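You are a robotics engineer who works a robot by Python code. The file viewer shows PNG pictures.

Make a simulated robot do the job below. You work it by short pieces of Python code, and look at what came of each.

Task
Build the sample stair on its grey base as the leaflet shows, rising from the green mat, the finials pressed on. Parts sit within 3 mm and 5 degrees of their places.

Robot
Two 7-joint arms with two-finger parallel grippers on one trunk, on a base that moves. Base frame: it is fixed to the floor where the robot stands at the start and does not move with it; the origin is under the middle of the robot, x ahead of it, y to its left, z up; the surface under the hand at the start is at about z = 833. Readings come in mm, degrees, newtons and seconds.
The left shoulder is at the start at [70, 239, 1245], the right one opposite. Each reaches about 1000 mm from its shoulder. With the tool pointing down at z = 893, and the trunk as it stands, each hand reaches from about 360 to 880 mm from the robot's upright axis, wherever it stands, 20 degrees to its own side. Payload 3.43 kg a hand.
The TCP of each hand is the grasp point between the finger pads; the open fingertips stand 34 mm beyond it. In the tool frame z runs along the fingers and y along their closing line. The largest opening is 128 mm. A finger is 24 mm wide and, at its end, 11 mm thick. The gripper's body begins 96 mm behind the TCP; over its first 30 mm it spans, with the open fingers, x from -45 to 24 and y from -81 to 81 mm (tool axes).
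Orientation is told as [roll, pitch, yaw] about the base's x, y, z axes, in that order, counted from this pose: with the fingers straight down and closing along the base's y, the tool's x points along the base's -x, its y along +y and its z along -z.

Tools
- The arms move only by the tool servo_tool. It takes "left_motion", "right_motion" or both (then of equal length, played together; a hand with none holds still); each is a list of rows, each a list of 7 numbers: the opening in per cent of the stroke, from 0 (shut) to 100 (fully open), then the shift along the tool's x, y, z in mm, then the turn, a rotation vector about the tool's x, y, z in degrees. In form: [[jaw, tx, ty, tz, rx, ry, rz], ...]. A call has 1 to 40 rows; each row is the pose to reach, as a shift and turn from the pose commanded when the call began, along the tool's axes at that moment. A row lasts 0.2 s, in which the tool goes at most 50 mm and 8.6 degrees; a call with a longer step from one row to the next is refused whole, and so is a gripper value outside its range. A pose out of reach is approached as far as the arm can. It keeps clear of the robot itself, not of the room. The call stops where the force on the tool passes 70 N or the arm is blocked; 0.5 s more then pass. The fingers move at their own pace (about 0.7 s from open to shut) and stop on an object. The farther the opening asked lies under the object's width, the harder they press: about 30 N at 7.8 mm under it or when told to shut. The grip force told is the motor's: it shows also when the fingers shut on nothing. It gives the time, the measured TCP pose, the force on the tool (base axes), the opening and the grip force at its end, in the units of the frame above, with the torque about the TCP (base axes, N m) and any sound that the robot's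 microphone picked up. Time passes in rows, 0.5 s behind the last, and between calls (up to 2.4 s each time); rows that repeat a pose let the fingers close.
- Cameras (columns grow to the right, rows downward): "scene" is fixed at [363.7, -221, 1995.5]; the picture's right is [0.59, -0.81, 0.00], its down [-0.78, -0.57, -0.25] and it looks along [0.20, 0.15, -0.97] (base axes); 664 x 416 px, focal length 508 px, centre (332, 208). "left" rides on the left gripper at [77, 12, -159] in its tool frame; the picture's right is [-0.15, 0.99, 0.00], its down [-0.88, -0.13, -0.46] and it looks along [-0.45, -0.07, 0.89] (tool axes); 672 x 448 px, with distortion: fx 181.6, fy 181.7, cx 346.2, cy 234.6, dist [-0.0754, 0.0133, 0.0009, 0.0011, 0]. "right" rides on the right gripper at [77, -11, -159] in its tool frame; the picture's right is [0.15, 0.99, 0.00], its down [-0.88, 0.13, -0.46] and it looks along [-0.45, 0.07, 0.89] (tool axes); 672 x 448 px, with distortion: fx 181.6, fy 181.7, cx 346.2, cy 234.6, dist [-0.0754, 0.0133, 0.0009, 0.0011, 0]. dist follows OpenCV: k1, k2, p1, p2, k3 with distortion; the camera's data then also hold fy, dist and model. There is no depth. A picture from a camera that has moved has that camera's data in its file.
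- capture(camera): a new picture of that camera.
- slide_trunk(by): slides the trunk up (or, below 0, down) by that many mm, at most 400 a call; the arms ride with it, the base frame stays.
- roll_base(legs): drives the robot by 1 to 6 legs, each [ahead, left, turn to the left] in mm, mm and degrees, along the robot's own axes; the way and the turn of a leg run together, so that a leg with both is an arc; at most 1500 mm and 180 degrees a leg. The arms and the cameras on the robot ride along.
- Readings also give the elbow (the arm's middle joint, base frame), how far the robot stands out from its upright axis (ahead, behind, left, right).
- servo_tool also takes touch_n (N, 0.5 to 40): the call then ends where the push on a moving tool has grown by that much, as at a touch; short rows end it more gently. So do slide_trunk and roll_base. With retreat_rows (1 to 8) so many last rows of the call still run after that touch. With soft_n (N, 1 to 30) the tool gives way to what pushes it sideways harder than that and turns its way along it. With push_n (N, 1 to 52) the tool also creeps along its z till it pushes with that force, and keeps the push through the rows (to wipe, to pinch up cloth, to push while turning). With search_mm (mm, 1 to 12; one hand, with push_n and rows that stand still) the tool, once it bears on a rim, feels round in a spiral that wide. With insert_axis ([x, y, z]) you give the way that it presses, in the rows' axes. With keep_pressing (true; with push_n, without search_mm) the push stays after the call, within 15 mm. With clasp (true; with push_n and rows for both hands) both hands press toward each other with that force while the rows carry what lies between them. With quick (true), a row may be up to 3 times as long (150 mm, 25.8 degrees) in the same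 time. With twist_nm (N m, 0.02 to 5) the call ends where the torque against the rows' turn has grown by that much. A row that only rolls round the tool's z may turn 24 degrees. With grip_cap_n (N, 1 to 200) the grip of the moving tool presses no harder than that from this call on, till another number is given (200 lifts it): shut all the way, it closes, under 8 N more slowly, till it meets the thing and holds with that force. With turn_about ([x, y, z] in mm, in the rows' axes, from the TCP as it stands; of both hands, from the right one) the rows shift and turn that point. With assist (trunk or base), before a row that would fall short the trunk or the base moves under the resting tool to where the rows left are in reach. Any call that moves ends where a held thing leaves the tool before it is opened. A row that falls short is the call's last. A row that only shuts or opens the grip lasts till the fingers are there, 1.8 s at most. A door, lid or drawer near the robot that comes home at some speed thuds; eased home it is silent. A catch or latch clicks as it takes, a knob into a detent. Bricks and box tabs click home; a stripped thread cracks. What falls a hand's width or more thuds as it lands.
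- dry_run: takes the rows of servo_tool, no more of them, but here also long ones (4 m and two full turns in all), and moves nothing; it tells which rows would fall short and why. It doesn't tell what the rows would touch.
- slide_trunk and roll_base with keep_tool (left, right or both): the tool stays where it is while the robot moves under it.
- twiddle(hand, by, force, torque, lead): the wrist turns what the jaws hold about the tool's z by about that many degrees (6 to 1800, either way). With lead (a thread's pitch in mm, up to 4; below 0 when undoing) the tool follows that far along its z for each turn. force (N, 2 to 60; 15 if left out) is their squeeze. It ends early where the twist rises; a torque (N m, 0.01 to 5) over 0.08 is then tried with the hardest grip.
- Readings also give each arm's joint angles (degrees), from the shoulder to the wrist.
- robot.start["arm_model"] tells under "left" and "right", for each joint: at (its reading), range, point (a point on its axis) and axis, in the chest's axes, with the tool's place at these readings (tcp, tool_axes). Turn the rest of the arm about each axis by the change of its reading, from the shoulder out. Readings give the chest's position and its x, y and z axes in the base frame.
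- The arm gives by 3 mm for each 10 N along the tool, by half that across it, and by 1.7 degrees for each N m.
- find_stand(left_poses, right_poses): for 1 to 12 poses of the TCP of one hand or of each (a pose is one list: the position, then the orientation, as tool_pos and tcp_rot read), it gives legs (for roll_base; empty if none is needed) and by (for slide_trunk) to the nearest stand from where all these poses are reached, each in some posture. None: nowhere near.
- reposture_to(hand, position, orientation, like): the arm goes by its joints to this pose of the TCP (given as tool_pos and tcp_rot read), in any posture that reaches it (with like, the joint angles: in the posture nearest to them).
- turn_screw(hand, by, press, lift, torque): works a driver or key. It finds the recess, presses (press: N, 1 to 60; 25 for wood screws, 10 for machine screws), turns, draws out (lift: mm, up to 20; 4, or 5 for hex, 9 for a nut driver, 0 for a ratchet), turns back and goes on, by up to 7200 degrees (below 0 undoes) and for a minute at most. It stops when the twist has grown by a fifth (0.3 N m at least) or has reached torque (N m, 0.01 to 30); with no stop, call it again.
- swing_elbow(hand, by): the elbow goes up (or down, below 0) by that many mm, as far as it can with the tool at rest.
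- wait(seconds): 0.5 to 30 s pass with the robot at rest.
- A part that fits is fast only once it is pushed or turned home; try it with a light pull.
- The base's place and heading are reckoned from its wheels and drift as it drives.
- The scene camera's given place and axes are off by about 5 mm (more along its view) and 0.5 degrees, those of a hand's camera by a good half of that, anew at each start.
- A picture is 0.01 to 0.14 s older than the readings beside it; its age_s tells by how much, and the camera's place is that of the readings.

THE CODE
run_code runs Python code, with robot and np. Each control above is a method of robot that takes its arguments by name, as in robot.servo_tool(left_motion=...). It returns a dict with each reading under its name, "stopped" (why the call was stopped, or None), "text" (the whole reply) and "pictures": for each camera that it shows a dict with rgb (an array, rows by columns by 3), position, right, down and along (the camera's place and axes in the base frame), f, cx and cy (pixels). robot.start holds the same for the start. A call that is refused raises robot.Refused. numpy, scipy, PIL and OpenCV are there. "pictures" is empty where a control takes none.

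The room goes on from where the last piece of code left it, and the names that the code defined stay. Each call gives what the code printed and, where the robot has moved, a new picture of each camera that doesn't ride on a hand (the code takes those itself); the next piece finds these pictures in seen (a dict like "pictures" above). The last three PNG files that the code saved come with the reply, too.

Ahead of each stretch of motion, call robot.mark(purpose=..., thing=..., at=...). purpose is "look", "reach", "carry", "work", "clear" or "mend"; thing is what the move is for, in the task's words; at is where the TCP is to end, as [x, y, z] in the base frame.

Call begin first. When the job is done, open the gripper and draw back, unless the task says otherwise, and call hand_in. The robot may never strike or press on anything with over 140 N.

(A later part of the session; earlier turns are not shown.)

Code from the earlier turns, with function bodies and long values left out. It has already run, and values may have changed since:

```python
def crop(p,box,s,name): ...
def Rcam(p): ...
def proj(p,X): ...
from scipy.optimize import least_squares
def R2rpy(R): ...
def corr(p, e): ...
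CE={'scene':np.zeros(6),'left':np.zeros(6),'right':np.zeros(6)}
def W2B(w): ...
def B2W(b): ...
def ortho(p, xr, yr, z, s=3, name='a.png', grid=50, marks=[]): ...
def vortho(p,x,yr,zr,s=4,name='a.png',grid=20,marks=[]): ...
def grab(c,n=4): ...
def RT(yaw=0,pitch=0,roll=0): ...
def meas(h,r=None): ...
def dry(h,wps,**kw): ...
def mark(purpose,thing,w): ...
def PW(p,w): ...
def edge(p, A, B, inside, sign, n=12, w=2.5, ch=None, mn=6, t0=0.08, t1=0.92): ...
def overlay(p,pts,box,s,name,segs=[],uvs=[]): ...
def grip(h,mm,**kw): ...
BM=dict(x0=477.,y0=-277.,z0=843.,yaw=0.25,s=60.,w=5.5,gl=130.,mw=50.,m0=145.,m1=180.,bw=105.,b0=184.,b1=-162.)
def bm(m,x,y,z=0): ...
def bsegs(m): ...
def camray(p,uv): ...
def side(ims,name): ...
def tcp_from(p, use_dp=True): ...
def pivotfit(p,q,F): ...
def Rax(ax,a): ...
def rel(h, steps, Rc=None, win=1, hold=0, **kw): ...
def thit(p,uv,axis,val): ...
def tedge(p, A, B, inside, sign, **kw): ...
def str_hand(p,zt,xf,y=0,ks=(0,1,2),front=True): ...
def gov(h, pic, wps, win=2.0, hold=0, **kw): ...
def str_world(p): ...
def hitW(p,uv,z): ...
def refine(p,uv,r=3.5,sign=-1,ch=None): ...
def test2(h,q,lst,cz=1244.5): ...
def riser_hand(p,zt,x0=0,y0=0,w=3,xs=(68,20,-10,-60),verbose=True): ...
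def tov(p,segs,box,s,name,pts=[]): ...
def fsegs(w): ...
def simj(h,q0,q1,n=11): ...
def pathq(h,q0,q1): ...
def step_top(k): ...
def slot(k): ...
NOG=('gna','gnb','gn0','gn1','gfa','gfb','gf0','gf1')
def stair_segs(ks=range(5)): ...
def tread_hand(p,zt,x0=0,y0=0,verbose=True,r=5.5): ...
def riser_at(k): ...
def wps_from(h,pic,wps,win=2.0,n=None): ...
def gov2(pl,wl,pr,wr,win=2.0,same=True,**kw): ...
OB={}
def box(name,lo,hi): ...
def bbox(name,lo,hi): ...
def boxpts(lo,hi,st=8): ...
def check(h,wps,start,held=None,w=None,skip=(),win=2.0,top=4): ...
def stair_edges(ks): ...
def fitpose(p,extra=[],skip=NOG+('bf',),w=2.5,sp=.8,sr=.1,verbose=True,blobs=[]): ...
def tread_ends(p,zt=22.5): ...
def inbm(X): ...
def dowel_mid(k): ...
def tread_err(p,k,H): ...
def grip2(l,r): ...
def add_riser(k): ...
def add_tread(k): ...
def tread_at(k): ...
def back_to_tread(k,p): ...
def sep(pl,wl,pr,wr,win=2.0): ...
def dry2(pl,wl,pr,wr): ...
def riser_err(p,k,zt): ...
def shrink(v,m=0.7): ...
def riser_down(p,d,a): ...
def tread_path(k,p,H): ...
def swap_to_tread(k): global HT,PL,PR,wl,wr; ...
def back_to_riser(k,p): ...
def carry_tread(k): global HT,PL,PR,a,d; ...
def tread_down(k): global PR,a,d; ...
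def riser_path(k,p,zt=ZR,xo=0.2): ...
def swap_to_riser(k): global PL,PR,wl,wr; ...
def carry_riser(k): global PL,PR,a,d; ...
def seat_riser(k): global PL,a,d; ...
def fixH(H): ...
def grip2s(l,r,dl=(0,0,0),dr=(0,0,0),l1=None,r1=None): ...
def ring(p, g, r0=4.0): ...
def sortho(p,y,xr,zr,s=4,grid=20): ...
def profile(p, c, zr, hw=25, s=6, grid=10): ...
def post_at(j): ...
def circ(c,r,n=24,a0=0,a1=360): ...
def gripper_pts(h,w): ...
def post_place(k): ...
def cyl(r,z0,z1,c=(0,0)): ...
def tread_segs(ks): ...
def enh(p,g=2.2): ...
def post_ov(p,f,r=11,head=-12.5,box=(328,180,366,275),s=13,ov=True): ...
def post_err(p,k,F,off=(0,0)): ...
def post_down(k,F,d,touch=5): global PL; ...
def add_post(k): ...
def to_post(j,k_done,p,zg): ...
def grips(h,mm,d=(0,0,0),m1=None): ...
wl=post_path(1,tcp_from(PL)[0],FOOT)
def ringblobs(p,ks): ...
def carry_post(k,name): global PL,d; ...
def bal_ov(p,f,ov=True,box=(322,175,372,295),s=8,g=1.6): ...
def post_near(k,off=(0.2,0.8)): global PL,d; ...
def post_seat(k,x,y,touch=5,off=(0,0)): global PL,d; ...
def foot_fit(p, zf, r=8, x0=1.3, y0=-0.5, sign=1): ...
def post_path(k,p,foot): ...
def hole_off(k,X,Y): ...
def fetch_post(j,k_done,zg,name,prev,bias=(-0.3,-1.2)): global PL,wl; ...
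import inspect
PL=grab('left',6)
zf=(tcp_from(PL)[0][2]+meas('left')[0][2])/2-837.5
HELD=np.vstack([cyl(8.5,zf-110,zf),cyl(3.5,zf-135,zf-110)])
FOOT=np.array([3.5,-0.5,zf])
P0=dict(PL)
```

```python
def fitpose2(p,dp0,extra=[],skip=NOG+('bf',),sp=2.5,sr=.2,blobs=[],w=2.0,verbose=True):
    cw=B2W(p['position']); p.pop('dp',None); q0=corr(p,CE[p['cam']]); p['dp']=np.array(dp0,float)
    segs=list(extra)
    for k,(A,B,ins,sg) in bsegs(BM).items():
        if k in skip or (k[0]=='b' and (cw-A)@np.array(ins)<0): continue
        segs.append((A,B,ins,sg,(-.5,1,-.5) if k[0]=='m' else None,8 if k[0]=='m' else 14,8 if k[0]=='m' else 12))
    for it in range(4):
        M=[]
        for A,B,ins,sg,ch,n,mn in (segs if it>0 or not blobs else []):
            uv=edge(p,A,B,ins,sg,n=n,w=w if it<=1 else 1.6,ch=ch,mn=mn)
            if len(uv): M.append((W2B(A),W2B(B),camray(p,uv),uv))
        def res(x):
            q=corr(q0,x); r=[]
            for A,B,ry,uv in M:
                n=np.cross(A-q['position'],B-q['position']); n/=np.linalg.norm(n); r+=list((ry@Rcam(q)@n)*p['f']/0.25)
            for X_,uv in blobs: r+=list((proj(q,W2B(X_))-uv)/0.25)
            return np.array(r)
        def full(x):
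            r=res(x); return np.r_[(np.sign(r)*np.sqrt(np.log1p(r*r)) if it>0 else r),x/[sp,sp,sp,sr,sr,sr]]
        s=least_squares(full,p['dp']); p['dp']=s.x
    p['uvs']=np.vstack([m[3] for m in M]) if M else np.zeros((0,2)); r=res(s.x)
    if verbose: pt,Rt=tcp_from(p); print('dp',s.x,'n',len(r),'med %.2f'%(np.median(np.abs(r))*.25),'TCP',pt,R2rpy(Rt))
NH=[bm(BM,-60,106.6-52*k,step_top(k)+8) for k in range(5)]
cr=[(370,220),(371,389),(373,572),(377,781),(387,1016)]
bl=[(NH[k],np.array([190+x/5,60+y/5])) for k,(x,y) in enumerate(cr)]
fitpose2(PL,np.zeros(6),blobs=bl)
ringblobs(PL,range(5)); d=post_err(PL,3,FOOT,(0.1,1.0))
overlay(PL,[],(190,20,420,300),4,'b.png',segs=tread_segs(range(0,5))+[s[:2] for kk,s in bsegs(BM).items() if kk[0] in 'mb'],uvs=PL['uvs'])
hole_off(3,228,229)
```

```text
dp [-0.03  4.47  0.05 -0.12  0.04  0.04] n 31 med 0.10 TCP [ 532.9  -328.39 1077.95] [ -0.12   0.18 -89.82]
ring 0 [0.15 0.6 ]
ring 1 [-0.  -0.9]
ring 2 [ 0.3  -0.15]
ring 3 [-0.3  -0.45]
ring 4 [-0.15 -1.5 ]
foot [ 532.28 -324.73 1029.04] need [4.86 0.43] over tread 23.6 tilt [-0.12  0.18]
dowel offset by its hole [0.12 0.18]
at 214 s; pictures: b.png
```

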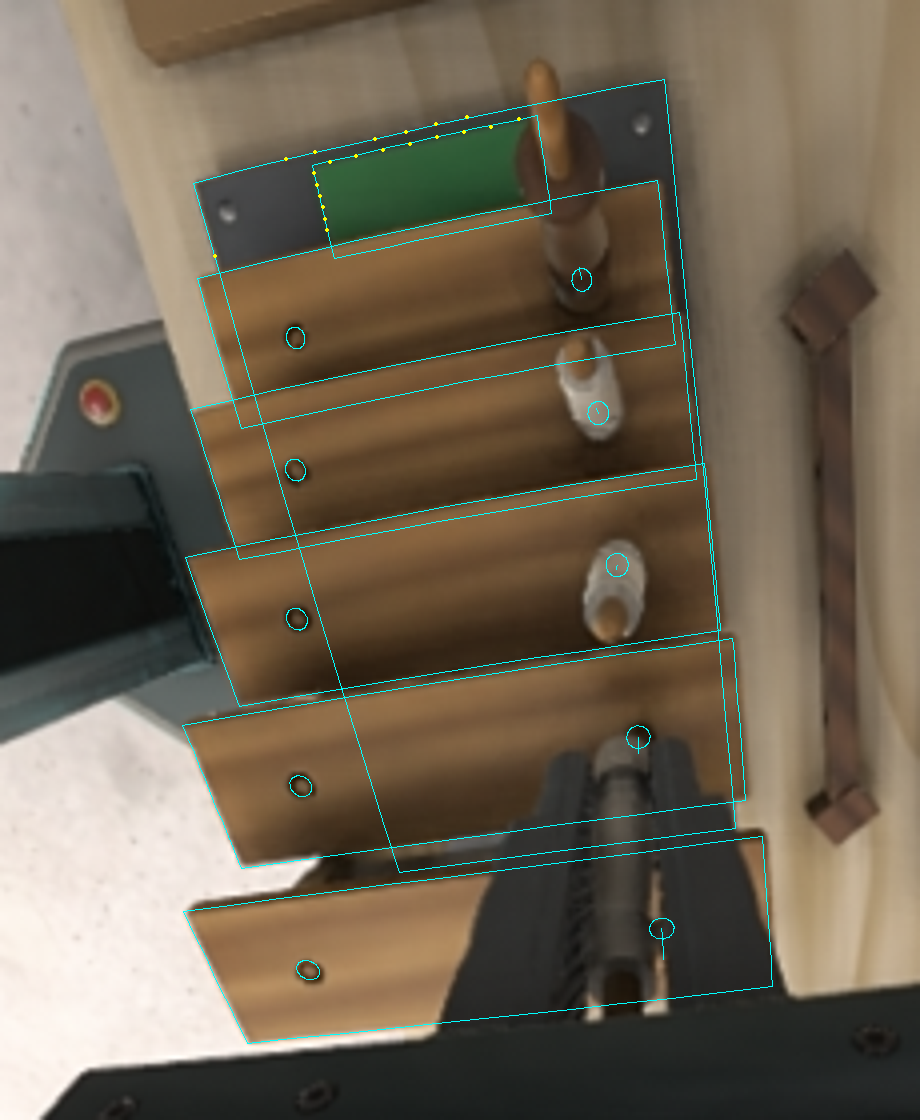

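```python
def fitstair(p,ks=range(5),verbose=True):
    best=None
    for sy in (-4,-1,2,5,8):
        for sx in (-2.5,0,2.5):
            p['dp']=np.array([sx,sy,0,0,0,0.]); bl=[]; sc=0
            for k in ks:
                uv=PW(p,NH[k])
                if 10<uv[0]<660 and 10<uv[1]<272:
                    e=ring(p,NH[k]); g=NH[k]+[e[0],e[1],0]; bl.append((NH[k],PW(p,g)))
            if len(bl)<2: continue
            fitpose2(p,p['dp'],blobs=bl,verbose=False)
            r=np.array([np.linalg.norm(PW(p,X)-uv) for X,uv in bl]); sc=len(p['uvs'])+4*(r<.6).sum()-r.mean()
            if best is None or sc>best[0]: best=(sc,p['dp'].copy(),p['uvs'].copy(),r)
    p['dp']=best[1]; bl=[]
    for k in ks:
        uv=PW(p,NH[k])
        if 10<uv[0]<660 and 10<uv[1]<272:
            e=ring(p,NH[k]); bl.append((NH[k],PW(p,NH[k]+[e[0],e[1],0])))
    fitpose2(p,best[1],blobs=bl,verbose=verbose)
Pk=dict(PL); fitstair(Pk); post_err(Pk,3,FOOT,(0.1,0.6))
def post_near(k,off=(0.2,0.6)):
    global PL,d
    d=post_err(PL,k,FOOT,off); x,y=shrink(d); Rc=tcp_from(PL)[1]; dR=RT(R2rpy(Rc)[2])@Rc.T; e=dR@Rc@FOOT-Rc@FOOT
    zr=meas('left')[0][2]-FOOT[2]-post_place(k)[2]; h=min(-d[2],(zr-d[2])/2)
    rel('left',[((x-e[0],y-e[1],-h+19.5),dR,0,2.5)],Rc=Rc,touch_n=3)
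    PL=grab('left',6); fitstair(PL); d=post_err(PL,k,FOOT,off)
post_near(3)
side([bal_ov(PL,FOOT),bal_ov(PL,FOOT,False)],'a.png')
overlay(PL,[],(190,20,420,300),4,'b.png',segs=tread_segs(range(0,5))+[s[:2] for kk,s in bsegs(BM).items() if kk[0] in 'mb'],uvs=PL['uvs'])
```

```text
dp [-0.68  3.55  0.97 -0.12  0.03  0.08] n 31 med 0.10 TCP [ 532.29 -327.89 1076.72] [ -0.11   0.18 -89.85]
foot [ 531.69 -324.24 1027.81] need [ 5.46 -0.46] over tread 22.3 tilt [-0.11  0.18]
foot [ 532.28 -324.73 1029.04] need [4.96 0.03] over tread 23.6 tilt [-0.12  0.18]
left W [ 538.14 -323.7  1071.7 ] [ -0.1   0.3 -89.8] F [-0.41 -0.41  0.3 ] T [-0.01 -0.01 -0.02] w 15.8 g 30.2 q [ 95.   6. -85.  97.  95. -95.   1.]
stopped: None | t 214.9 | chest z 1240.6
  > left joints allow a turn about the tool's z of: [170.0, -170.0]
dp [-1.01  1.81  0.54 -0.12 -0.01  0.08] n 32 med 0.07 TCP [ 537.27 -326.7  1073.03] [ -0.16   0.18 -89.81]
foot [ 536.62 -323.05 1024.12] need [ 0.62 -1.65] over tread 18.7 tilt [-0.16  0.18]
at 215 s; pictures: scene, a.png, b.png
```

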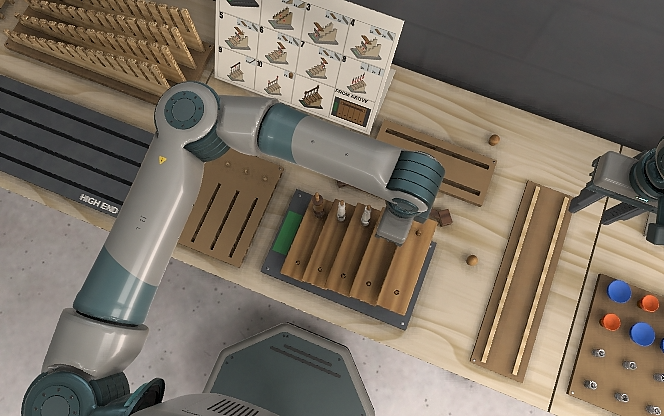

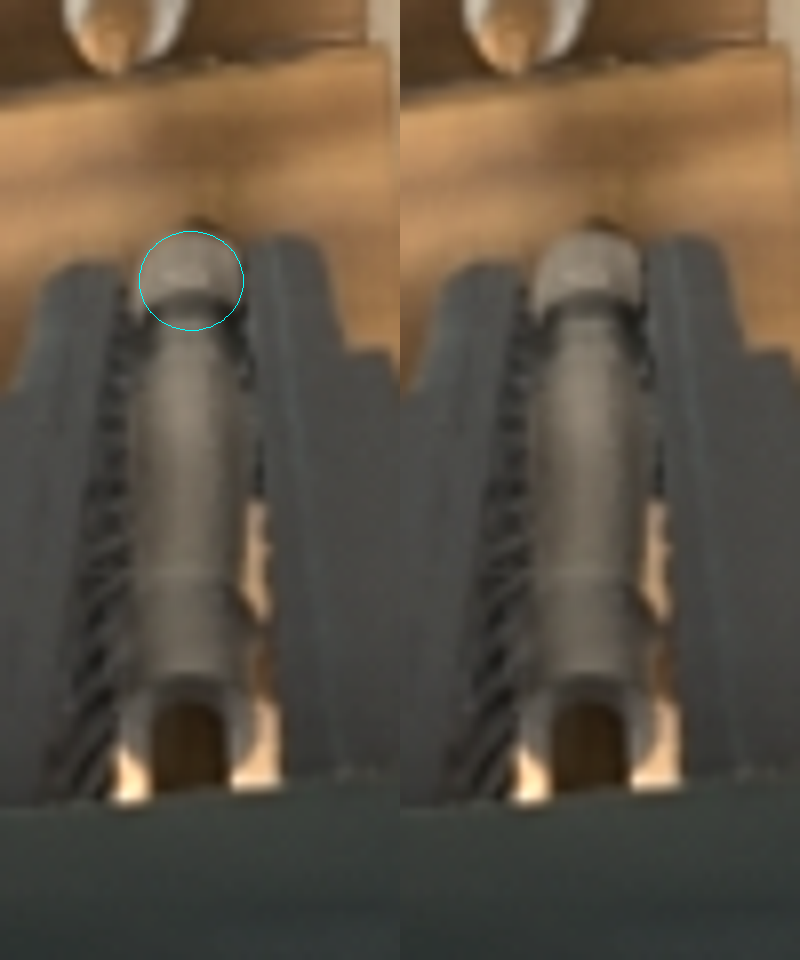

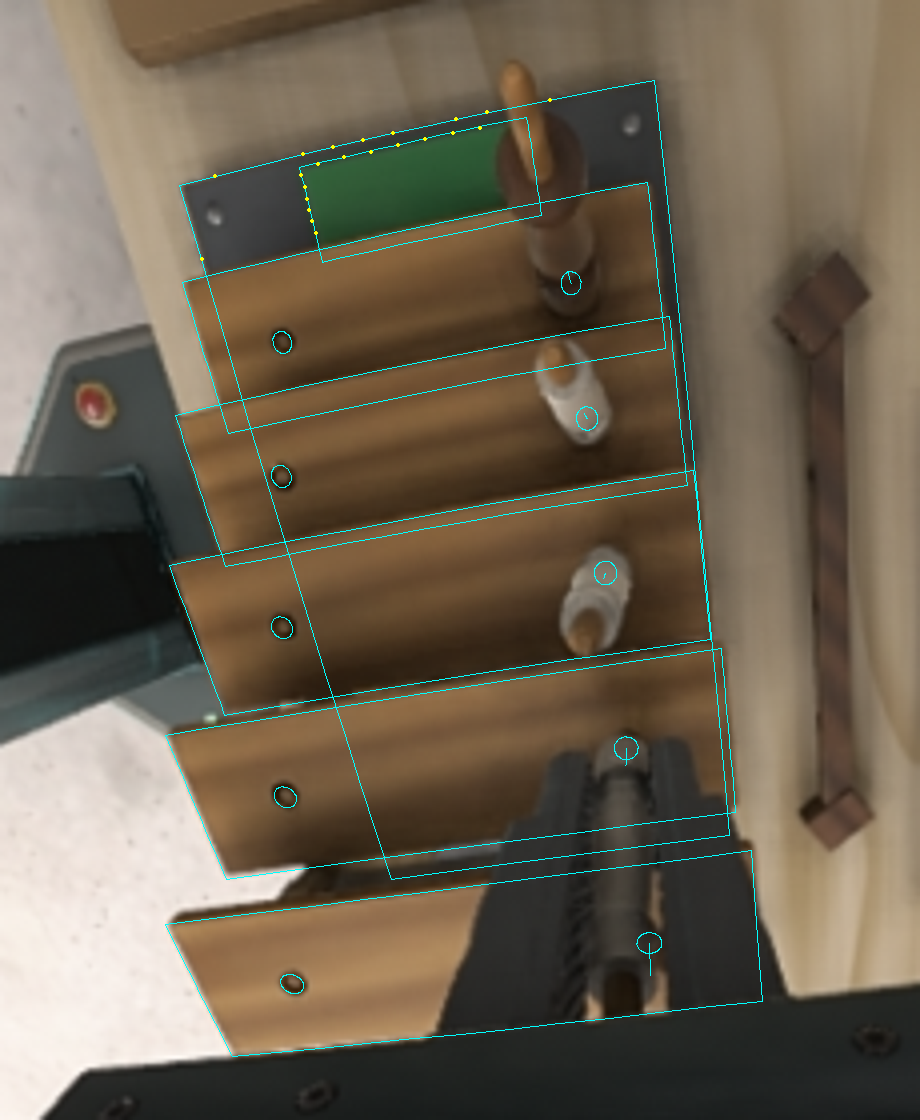

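```python
off=hole_off(3,198,240); d=post_err(PL,3,FOOT,(off+np.array([.2,.6]))/2); x,y=shrink(d,.5); print(x,y)
def post_seat(k,x,y,touch=5,off=(0,0)):
    global PL,d
    h=-d[2]
    rel('left',[((x,y,-max(0.0,h-19.5)),None,0,1.0 if np.hypot(x,y)<2 else 1.5),((x,y,-(h-11)),None,0,2.2),((x,y,-(h+5)),None,0,3.2)],Rc=tcp_from(PL)[1],touch_n=touch)
    PL=grab('left',6); fitstair(PL); d=post_err(PL,k,FOOT,off)
post_seat(3,x,y)
side([bal_ov(PL,FOOT),bal_ov(PL,FOOT,False)],'a.png')
```

```text
dowel offset by its hole [-0.58  2.19]
foot [ 536.62 -323.05 1024.12] need [ 0.23 -0.86] over tread 18.7 tilt [-0.16  0.18]
0.11422750526566006 -0.42769723994200604
left W [ 538.57 -325.67 1054.6 ] [  0.    0.  -89.8] F [0.47 1.84 0.6 ] T [ 0.05  0.02 -0.01] w 15.8 g 30.5 q [ 94.   6. -87.  98.  94. -93.   2.]
stopped: stopped in row 10 (left hand): the force on the tool changed by as much as was asked; the commanded pose now lies on the row's line, as far along as the tool got | t 217.4 | chest z 1241.3
  > left joints allow a turn about the tool's z of: [170.0, -170.0]
  > stopped in row 10 (left hand): the force on the tool changed by as much as was asked; the commanded pose now lies on the row's line, as far along as the tool got
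dp [-1.08  3.78  0.13 -0.12 -0.    0.09] n 35 med 0.10 TCP [ 536.97 -328.01 1055.11] [  0.04  -0.09 -89.79]
foot [ 536.49 -324.58 1006.18] need [ 0.55 -0.72] over tread 0.7 tilt [ 0.04 -0.09]
at 217 s; pictures: scene, a.png
```

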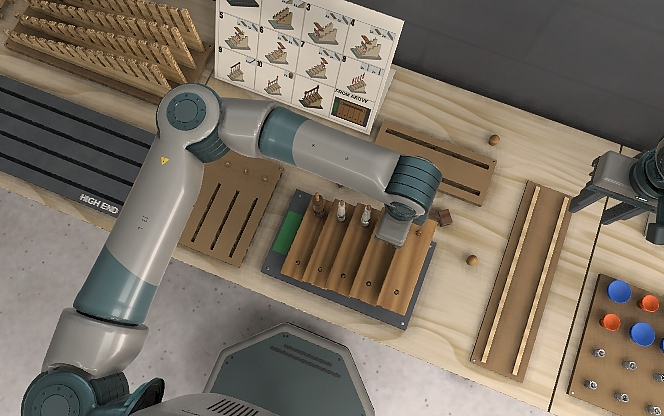

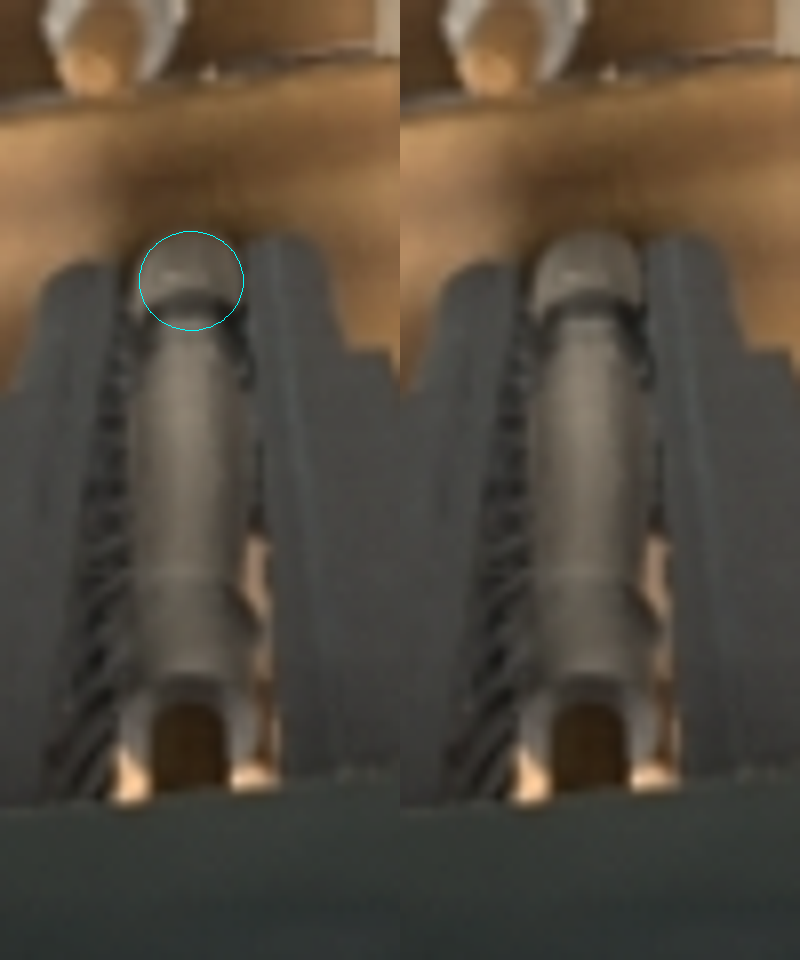

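```python
print({k:(np.round(v[0]),np.round(v[1])) for k,v in OB.items() if 'R' in k or 'rail' in k or 'rack' in k or 'fin' in k})
print(post_at(4))
```

```text
{'postR4': (array([564., 169., 830.]), array([585., 190., 952.])), 'rail': (array([ 638., -457.,  824.]), array([ 655., -161.,  845.])), 'fin1': (array([ 558., -540.,  826.]), array([ 584., -512.,  866.])), 'srack': (array([ 703., -512.,  826.]), array([ 832., -218.,  841.])), 'pinR4': (array([571., 176., 950.]), array([578., 183., 996.])), 'railb0': (array([ 625., -202.,  824.]), array([ 667., -161.,  848.])), 'railb1': (array([ 627., -457.,  824.]), array([ 668., -417.,  848.]))}
[574.11 180.     0.  ]
at 217 s; pictures: none, as the robot has not moved
```

```python
def fetch_post(j,k_done,zg,name,prev,bias=(-0.3,-1.2)):
    global PL,wl
    mark('clear',prev,post_place(k_done)+[0,0,190]); grip('left',42); add_post(k_done)
    PL=grab('left',6); fitstair(PL)
    wl=to_post(j,k_done,tcp_from(PL)[0],zg); wl=[(w[0]+np.array([bias[0],bias[1],0])*(i>0),)+w[1:] for i,w in enumerate(wl)]
    wl=[(w[0],w[1],46 if i>0 else w[2],w[3]) for i,w in enumerate(wl)]
    check('left',wl,tcp_from(PL),top=8)
    mark('reach',name,post_at(j)+[0,0,zg]); gov('left',PL,wl)
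    PL=grab('left',6); print(tcp_from(PL)[0],R2rpy(tcp_from(PL)[1]))
fetch_post(4,3,936,'upper newel','third baluster',bias=(-3.5,-2.5))
F0=np.array([1.3,-.5,97.5]); side([post_ov(PL,F0,box=(315,170,380,290),s=8),post_ov(PL,F0,box=(315,170,380,290),s=8,ov=False)],'a.png')
```

```text
left W [ 537.6  -325.42 1054.6 ] [  0.    0.1 -89.8] F [0.  0.  0.6] T [-0.02  0.04  0.03] w 41.8 g 0.0 q [ 94.   6. -87.  98.  94. -93.   2.]
stopped: None | t 217.9 | chest z 1241.3
  > left joints allow a turn about the tool's z of: [170.0, -170.0]
dp [-1.33  3.78  0.3  -0.11  0.03  0.09] n 35 med 0.11 TCP [ 536.24 -327.99 1054.93] [  0.04   0.   -89.8 ]
23 rows; [(8.0, 0.0, ('hand', 'tread4')), (9.4, 20.25, ('hand', 'postR4')), (10.5, 0.0, ('hand', 'pin3')), (11.7, 0.75, ('hand', 'post3')), (12.6, 0.0, ('hand', 'vase3')), (15.4, 0.0, ('hand', 'tread3')), (16.2, 0.25, ('hand', 'dow31')), (16.4, 18.75, ('hand', 'pinR4'))]
left W [573.21 176.48 936.2 ] [  0.1  -0.2 -89.4] F [ 0.   0.  -0.4] T [0.03 0.04 0.01] w 46.0 g 0.0 q [ 83.  64. -91. 104.  85. -83. -49.]
stopped: None | t 223.8 | chest z 1240.7
  > left joints allow a turn about the tool's z of: [120.0, -220.0]
[572.73 177.52 936.19] [  0.17  -0.24 -89.43]
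at 224 s; pictures: scene, a.png
```

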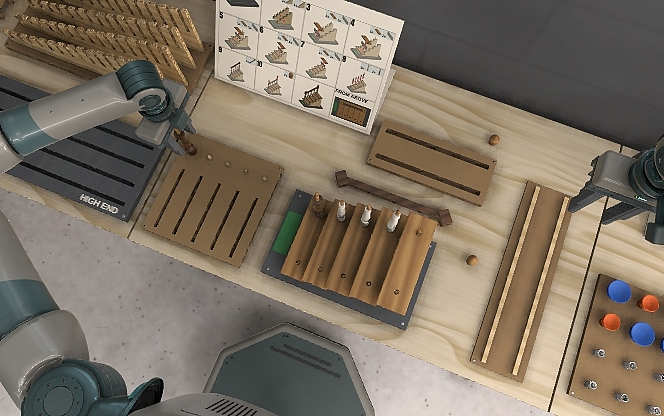

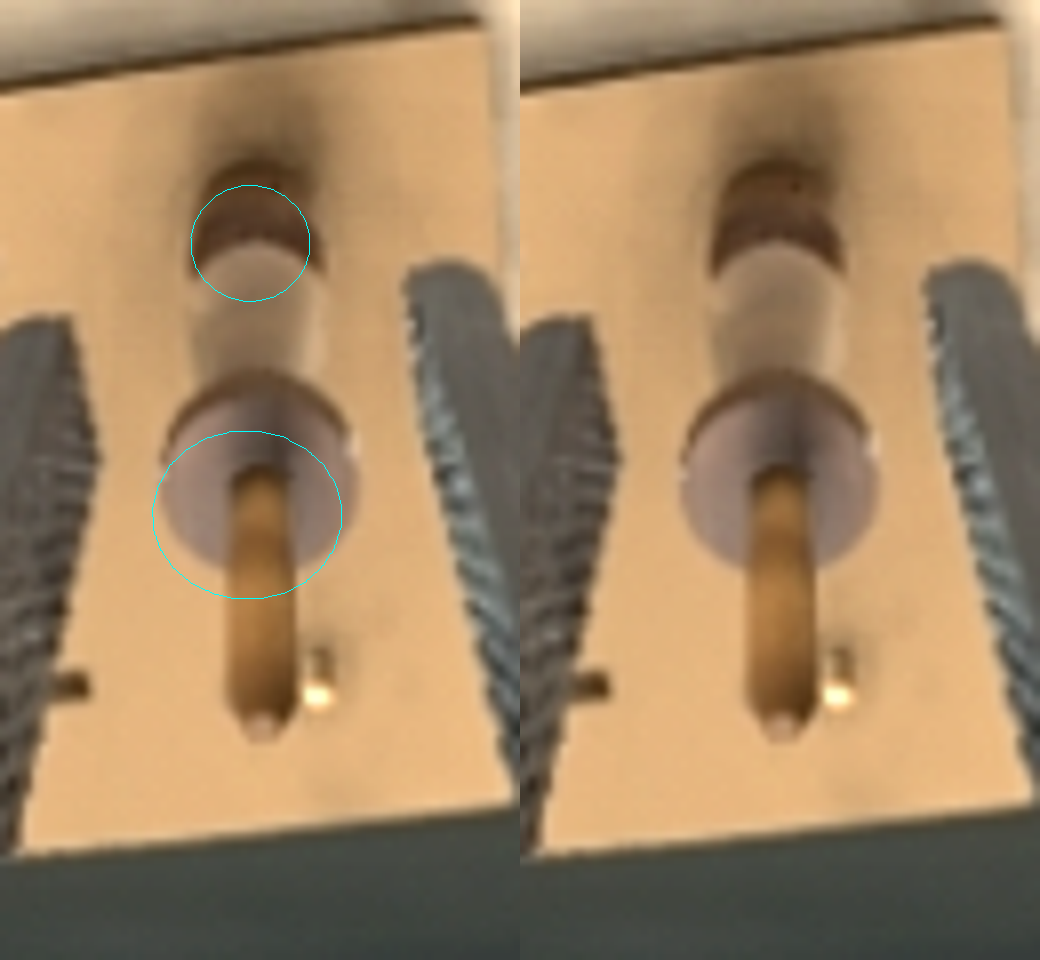

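```python
h_=thit(PL,(315+260/8,170+484/8),2,-11.5) if True else None; print(h_)
grips('left',0,(h_[1]+0.5-0.3,h_[0]-1.8-0.5,0),32); OB.pop('postR4',None); OB.pop('pinR4',None)
PL=grab('left',6); PG=PL; zf=(tcp_from(PL)[0][2]+meas('left')[0][2])/2-837.5; print(zf); FOOT=foot_fit(PL,zf,r=11,sign=-1)
side([post_ov(PL,FOOT,head=zf-110),post_ov(PL,FOOT,ov=False)],'a.png')
```

```text
[  4.88   1.51 -11.5 ]
left W [574.28 180.33 936.8 ] [ -0.   -0.3 -89.4] F [ 0.82 -0.   -0.4 ] T [-0.03 -0.    0.  ] w 21.9 g 29.8 q [ 83.  64. -91. 104.  85. -83. -50.]
stopped: None | t 224.8 | chest z 1240.7
  > left joints allow a turn about the tool's z of: [120.0, -220.0]
98.63587855003345
foot fit [10.52  3.9  -0.1 ]
at 225 s; pictures: scene, a.png
```

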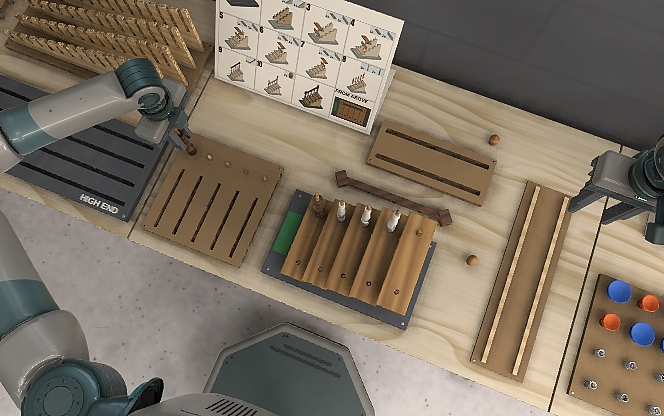

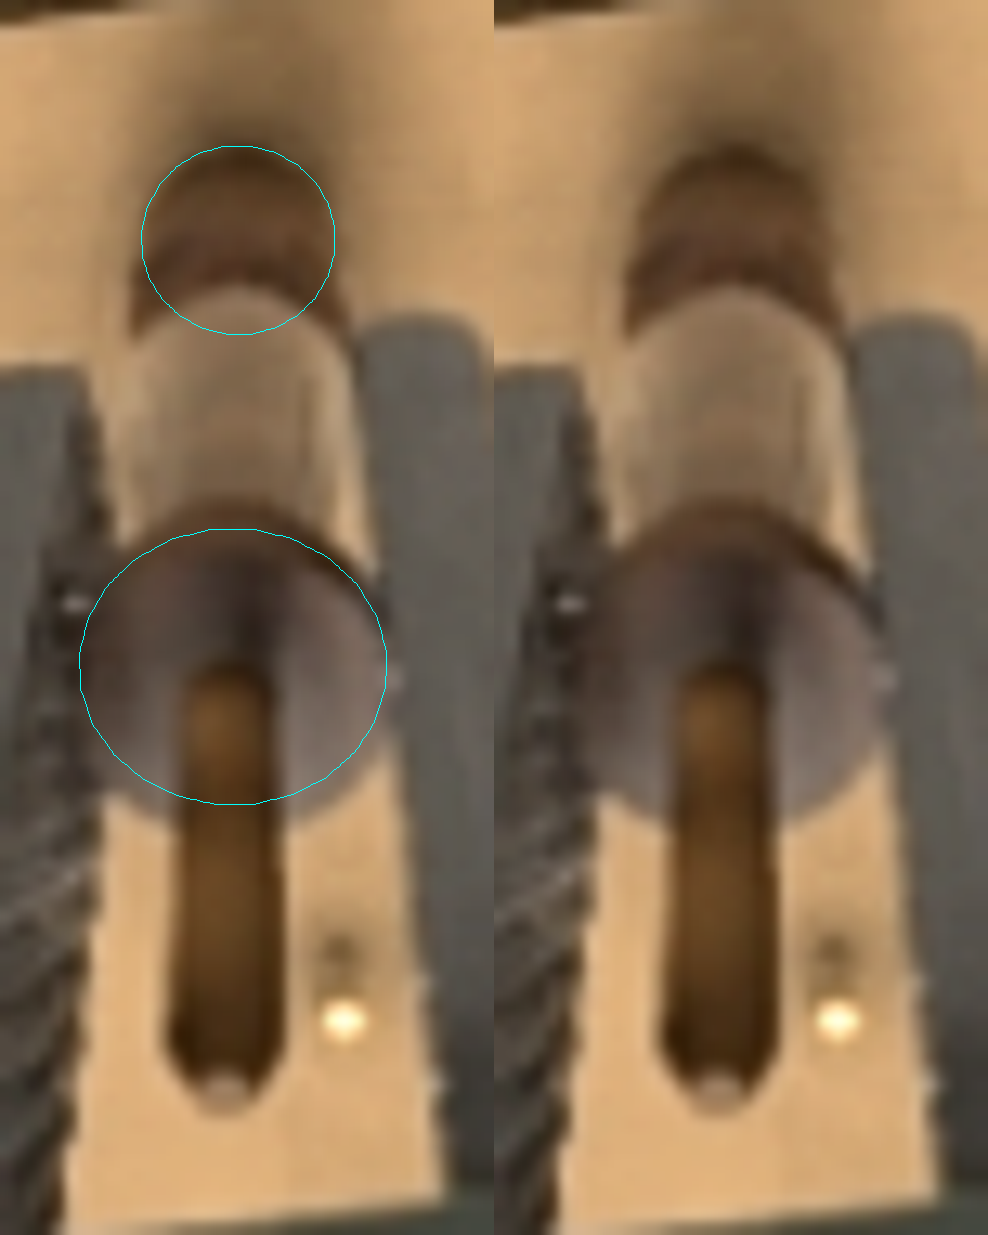

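```python
FOOT=np.array([3.5,-0.3,zf]); HELD=np.vstack([cyl(11,-12,zf),cyl(3.5,-57,-12)])
BIAS=np.array([3.5,3,0.])
wl=post_path(4,tcp_from(PL)[0],FOOT); print([np.round(w[0]) for w in wl])
check('left',wl,tcp_from(PL),HELD,top=8); dry('left',wl,start=tcp_from(PL))
print(meas('right'))
```

```text
[array([574., 180., 965.]), array([ 500.,  170., 1010.]), array([ 474., -130., 1128.]), array([ 478., -375., 1201.]), array([ 541., -377., 1193.]), array([ 541., -377., 1163.])]
26 rows; [(4.5, 26.0, ('held', 'dow41')), (12.8, 0.0, ('held', 'table')), (21.0, 26.0, ('held', 'tread4')), (30.0, 26.0, ('held', 'riser4')), (30.0, 26.0, ('held', 'str41')), (32.6, 22.25, ('held', 'vase3')), (34.8, 26.0, ('hand', 'vase3')), (36.0, 24.0, ('hand', 'pin3'))]
26 every row is in reach
(array([ 652.18, -620.24, 1191.  ]), array([[-1.  , -0.01, -0.  ],
       [-0.01,  1.  , -0.01],
       [ 0.  , -0.01, -1.  ]]))
at 225 s; pictures: scene
```

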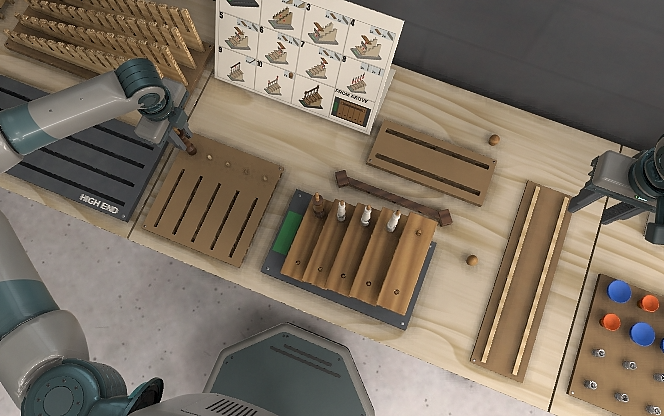

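```python
def carry_post(k,name):
    global PL,d
    mark('carry',name,post_place(k)+[0,0,FOOT[2]]); gov('left',PL,post_path(k,tcp_from(PL)[0],FOOT))
    PL=grab('left',6); fitstair(PL); ringblobs(PL,range(5)); d=post_err(PL,k,FOOT,(0.1,0.6))
    overlay(PL,[],(190,20,420,300),4,'b.png',segs=tread_segs(range(0,5))+[s[:2] for kk,s in bsegs(BM).items() if kk[0] in 'mb'],uvs=PL['uvs'])
carry_post(4,'upper newel')
side([post_ov(PL,FOOT,head=zf-110,box=(322,170,372,280),s=10),post_ov(PL,FOOT,ov=False,box=(322,170,372,280),s=10)],'a.png')
```

```text
left W [ 540.66 -375.29 1158.8 ] [ -0.1   0.3 -89.9] F [-0.19  0.46  1.2 ] T [-0.06  0.02  0.01] w 21.9 g 29.8 q [105.  -1. -84.  86. 104. -96.  -2.]
stopped: None | t 231.1 | chest z 1242.9
  > left joints allow a turn about the tool's z of: [170.0, -200.0]
dp [-0.82  2.79  1.12 -0.1   0.08  0.04] n 36 med 0.10 TCP [ 539.3  -378.66 1160.6 ] [ -0.01   0.2  -89.92]
ring 0 [-0.   0.6]
ring 1 [ 0.15 -0.75]
ring 2 [0.45 0.15]
ring 3 [-0.15  0.75]
ring 4 [ 0.15 -0.15]
foot [ 538.97 -374.82 1061.97] need [-1.51 -1.88] over tread 18.5 tilt [-0.01  0.2 ]
at 231 s; pictures: scene, b.png, a.png
```

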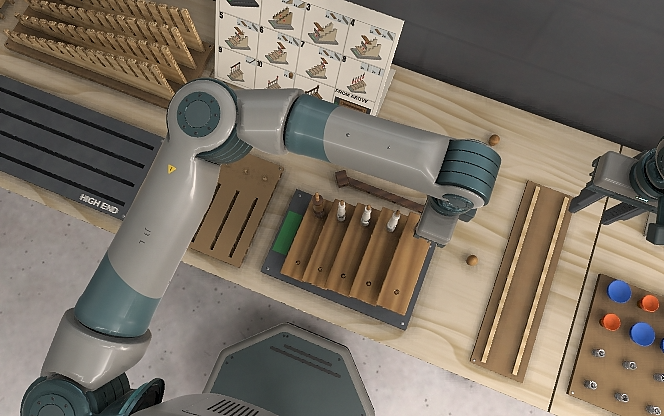

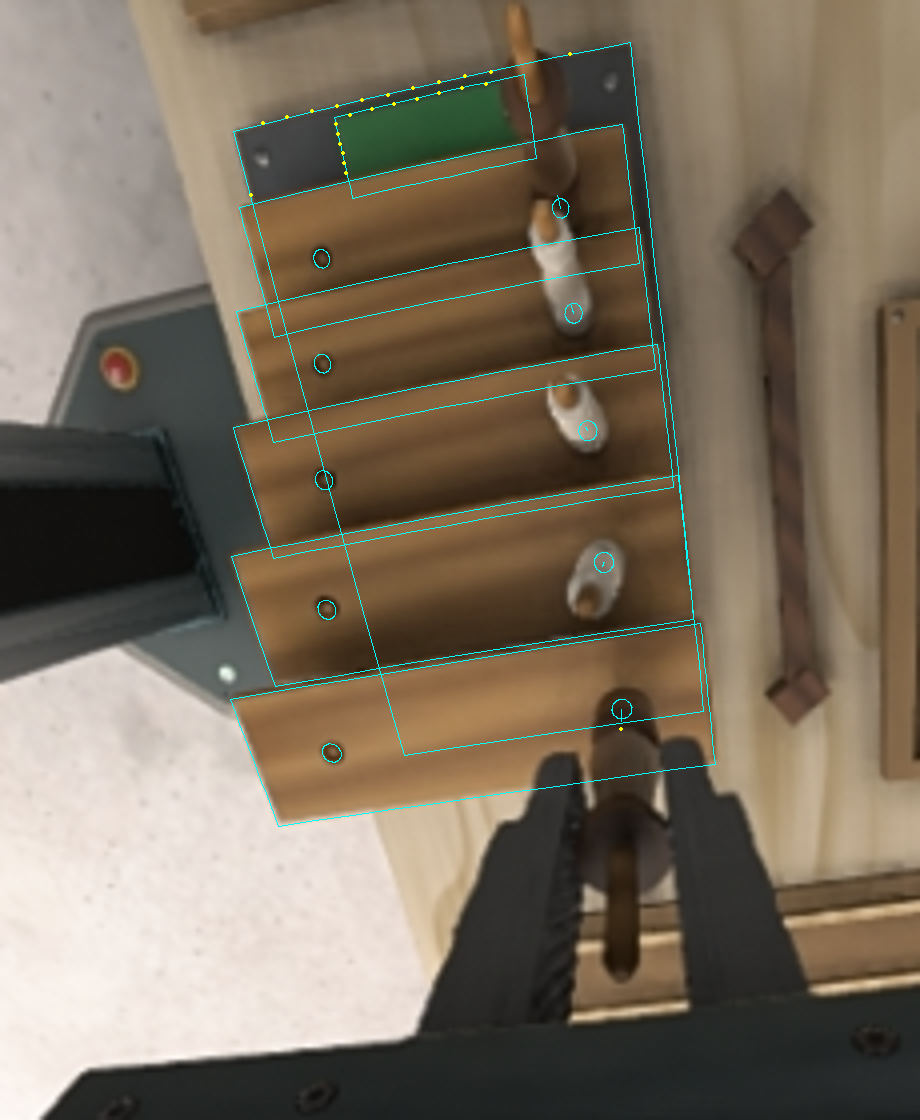

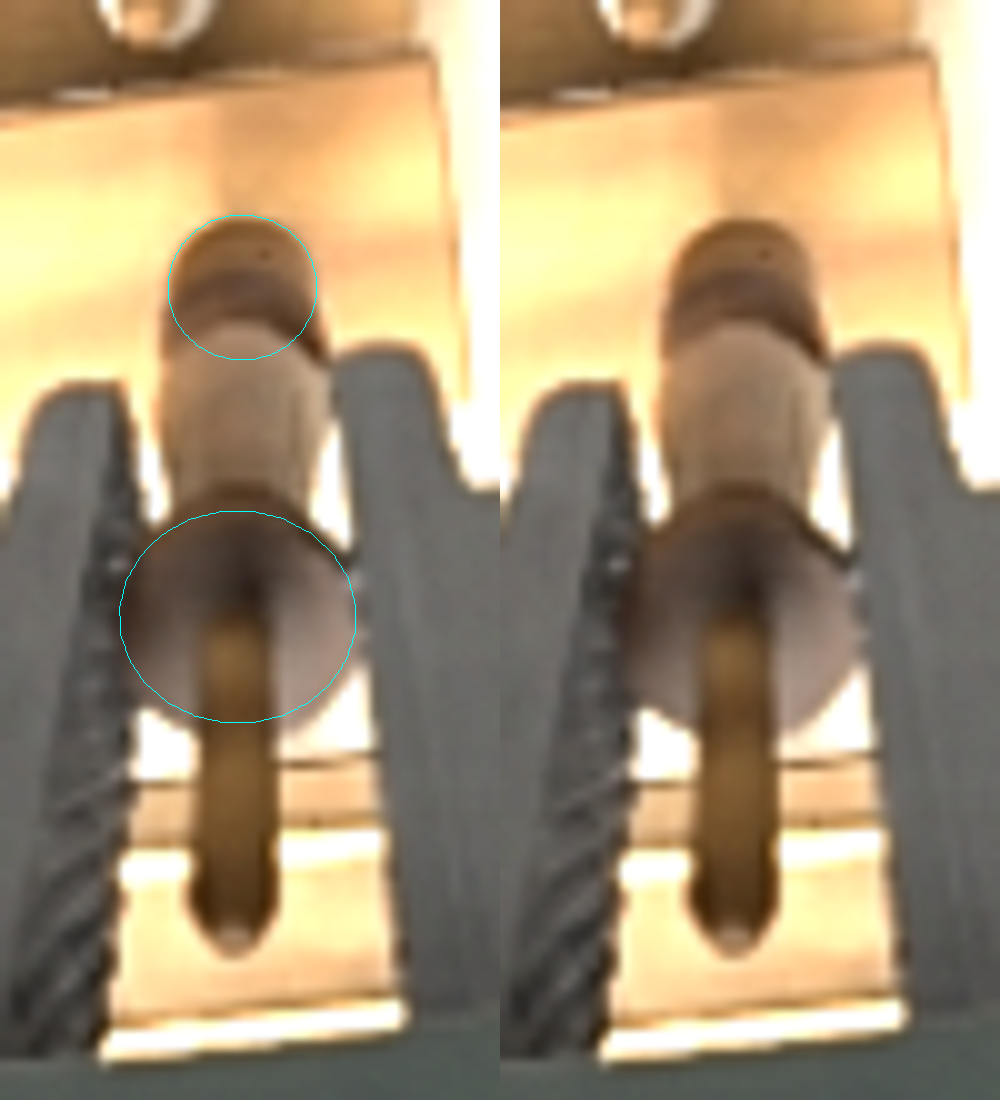

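```python
FOOT=foot_fit(PL,zf,r=11,sign=-1,y0=-.4); FOOT[1]=-0.4
d=post_err(PL,4,FOOT,(-0.4,0.7)); x,y=shrink(d,.6); print(x,y)
h=-d[2]
rel('left',[((x,y,0.5),None,0,1.2),((x,y,-(h-11)),None,0,2.2),((x,y,-(h+5)),None,0,3.2)],Rc=tcp_from(PL)[1],touch_n=4)
PL=grab('left',6); fitstair(PL); d=post_err(PL,4,FOOT,(-0.4,0.7))
side([post_ov(PL,FOOT,head=zf-110,box=(322,170,372,280),s=10),post_ov(PL,FOOT,ov=False,box=(322,170,372,280),s=10)],'a.png')
```

```text
foot fit [34.22  3.1  -0.2 ]
foot [ 538.87 -375.22 1061.97] need [-1.91 -1.38] over tread 18.5 tilt [-0.01  0.2 ]
-1.423140528036585 -1.0253280824269242
left W [ 537.81 -377.57 1140.9 ] [  0.    0.2 -89.9] F [-0.1 -0.8 -0.3] T [-0.03 -0.03 -0.01] w 21.9 g 29.9 q [103.  -1. -85.  88. 103. -95.  -0.]
stopped: stopped in row 12 (left hand): the force on the tool changed by as much as was asked; the commanded pose now lies on the row's line, as far along as the tool got | t 234.1 | chest z 1242.8
  > left joints allow a turn about the tool's z of: [170.0, -200.0]
  > stopped in row 12 (left hand): the force on the tool changed by as much as was asked; the commanded pose now lies on the row's line, as far along as the tool got
dp [-0.36  2.31  1.09  0.    0.08  0.01] n 38 med 0.09 TCP [ 536.8  -379.86 1141.31] [  0.04   0.19 -89.84]
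foot [ 536.46 -376.43 1042.69] need [ 0.51 -0.17] over tread -0.8 tilt [0.04 0.19]
at 234 s; pictures: scene, a.png
```

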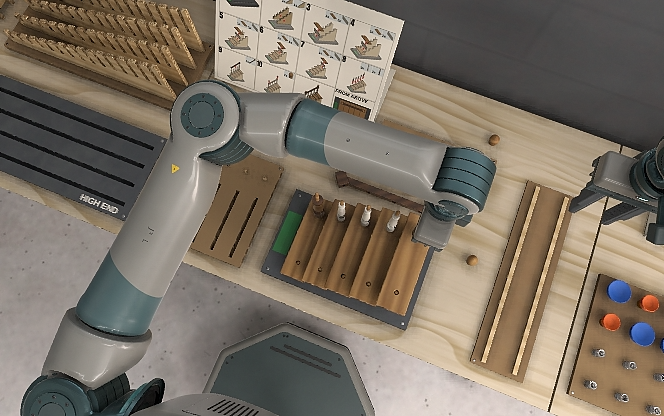

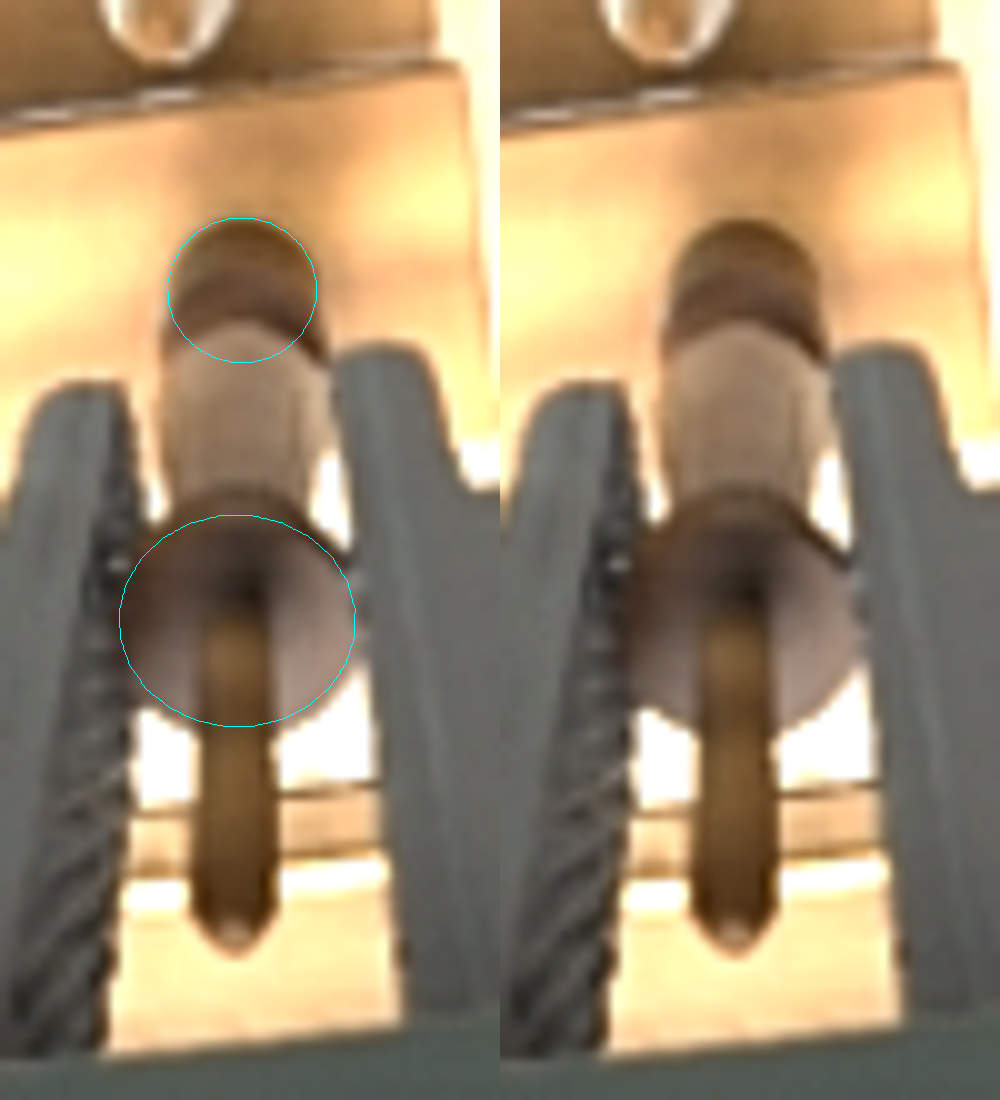

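```python
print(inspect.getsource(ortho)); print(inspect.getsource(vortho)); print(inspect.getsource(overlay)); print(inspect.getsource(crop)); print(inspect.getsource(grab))
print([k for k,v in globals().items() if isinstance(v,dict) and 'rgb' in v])
P5=PL
crop(enh(PL,1.6),(350,40,430,220),6,'a.png')
```

```text
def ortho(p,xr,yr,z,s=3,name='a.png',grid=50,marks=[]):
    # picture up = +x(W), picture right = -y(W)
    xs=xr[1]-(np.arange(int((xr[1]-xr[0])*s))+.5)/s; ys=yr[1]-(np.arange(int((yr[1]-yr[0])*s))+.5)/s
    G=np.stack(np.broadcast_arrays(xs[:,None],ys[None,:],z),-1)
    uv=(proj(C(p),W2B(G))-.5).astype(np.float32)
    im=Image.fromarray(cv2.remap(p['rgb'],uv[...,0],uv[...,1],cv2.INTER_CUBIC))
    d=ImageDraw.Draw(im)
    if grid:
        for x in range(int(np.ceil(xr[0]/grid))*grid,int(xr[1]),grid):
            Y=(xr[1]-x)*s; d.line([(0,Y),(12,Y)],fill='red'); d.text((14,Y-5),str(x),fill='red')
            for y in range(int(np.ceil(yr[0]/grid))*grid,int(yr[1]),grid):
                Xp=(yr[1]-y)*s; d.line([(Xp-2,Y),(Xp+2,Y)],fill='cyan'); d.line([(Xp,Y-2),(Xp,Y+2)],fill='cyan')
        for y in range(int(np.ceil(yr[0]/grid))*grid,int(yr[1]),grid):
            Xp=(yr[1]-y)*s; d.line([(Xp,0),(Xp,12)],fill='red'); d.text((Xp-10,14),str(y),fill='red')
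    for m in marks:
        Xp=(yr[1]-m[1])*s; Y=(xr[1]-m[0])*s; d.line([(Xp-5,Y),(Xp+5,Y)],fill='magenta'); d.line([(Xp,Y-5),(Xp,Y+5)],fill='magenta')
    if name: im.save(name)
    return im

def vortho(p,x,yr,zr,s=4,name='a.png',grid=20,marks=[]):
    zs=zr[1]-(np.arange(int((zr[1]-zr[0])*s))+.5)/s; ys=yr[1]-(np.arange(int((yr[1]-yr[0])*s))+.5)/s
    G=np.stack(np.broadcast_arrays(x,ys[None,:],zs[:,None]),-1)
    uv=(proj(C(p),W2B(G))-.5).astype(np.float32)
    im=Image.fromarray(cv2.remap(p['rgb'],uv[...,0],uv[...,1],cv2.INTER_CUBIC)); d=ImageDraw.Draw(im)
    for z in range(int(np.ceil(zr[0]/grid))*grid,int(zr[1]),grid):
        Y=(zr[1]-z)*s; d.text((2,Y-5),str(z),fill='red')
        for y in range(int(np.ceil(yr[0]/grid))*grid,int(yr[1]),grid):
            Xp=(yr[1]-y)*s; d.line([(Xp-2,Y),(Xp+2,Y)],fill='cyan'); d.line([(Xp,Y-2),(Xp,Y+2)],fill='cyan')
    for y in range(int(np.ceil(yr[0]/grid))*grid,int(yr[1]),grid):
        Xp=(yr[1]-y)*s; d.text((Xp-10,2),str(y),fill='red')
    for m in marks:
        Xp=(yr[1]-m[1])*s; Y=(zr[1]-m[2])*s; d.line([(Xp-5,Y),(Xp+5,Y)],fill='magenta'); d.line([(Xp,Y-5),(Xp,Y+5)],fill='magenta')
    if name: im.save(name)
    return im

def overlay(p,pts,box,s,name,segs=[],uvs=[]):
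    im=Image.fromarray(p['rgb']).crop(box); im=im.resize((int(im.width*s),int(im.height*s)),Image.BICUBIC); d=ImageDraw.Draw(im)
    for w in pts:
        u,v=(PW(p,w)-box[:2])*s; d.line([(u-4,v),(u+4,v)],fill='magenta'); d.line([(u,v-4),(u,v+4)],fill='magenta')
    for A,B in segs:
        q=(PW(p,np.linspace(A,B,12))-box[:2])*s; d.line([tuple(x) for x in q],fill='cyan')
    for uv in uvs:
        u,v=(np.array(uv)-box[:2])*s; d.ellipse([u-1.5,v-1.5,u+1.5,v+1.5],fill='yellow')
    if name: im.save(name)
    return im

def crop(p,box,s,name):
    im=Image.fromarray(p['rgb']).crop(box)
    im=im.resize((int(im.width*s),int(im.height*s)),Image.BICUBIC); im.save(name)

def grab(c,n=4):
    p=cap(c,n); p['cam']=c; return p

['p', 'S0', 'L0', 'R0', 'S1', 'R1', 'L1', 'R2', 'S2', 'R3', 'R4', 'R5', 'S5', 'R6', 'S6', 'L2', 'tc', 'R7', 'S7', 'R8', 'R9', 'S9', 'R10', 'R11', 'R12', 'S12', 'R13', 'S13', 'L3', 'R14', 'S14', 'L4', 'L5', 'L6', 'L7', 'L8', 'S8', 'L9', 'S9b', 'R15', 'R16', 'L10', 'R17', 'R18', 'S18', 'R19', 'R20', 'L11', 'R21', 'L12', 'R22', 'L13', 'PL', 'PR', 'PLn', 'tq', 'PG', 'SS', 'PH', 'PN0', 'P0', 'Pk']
at 234 s; pictures: a.png
```

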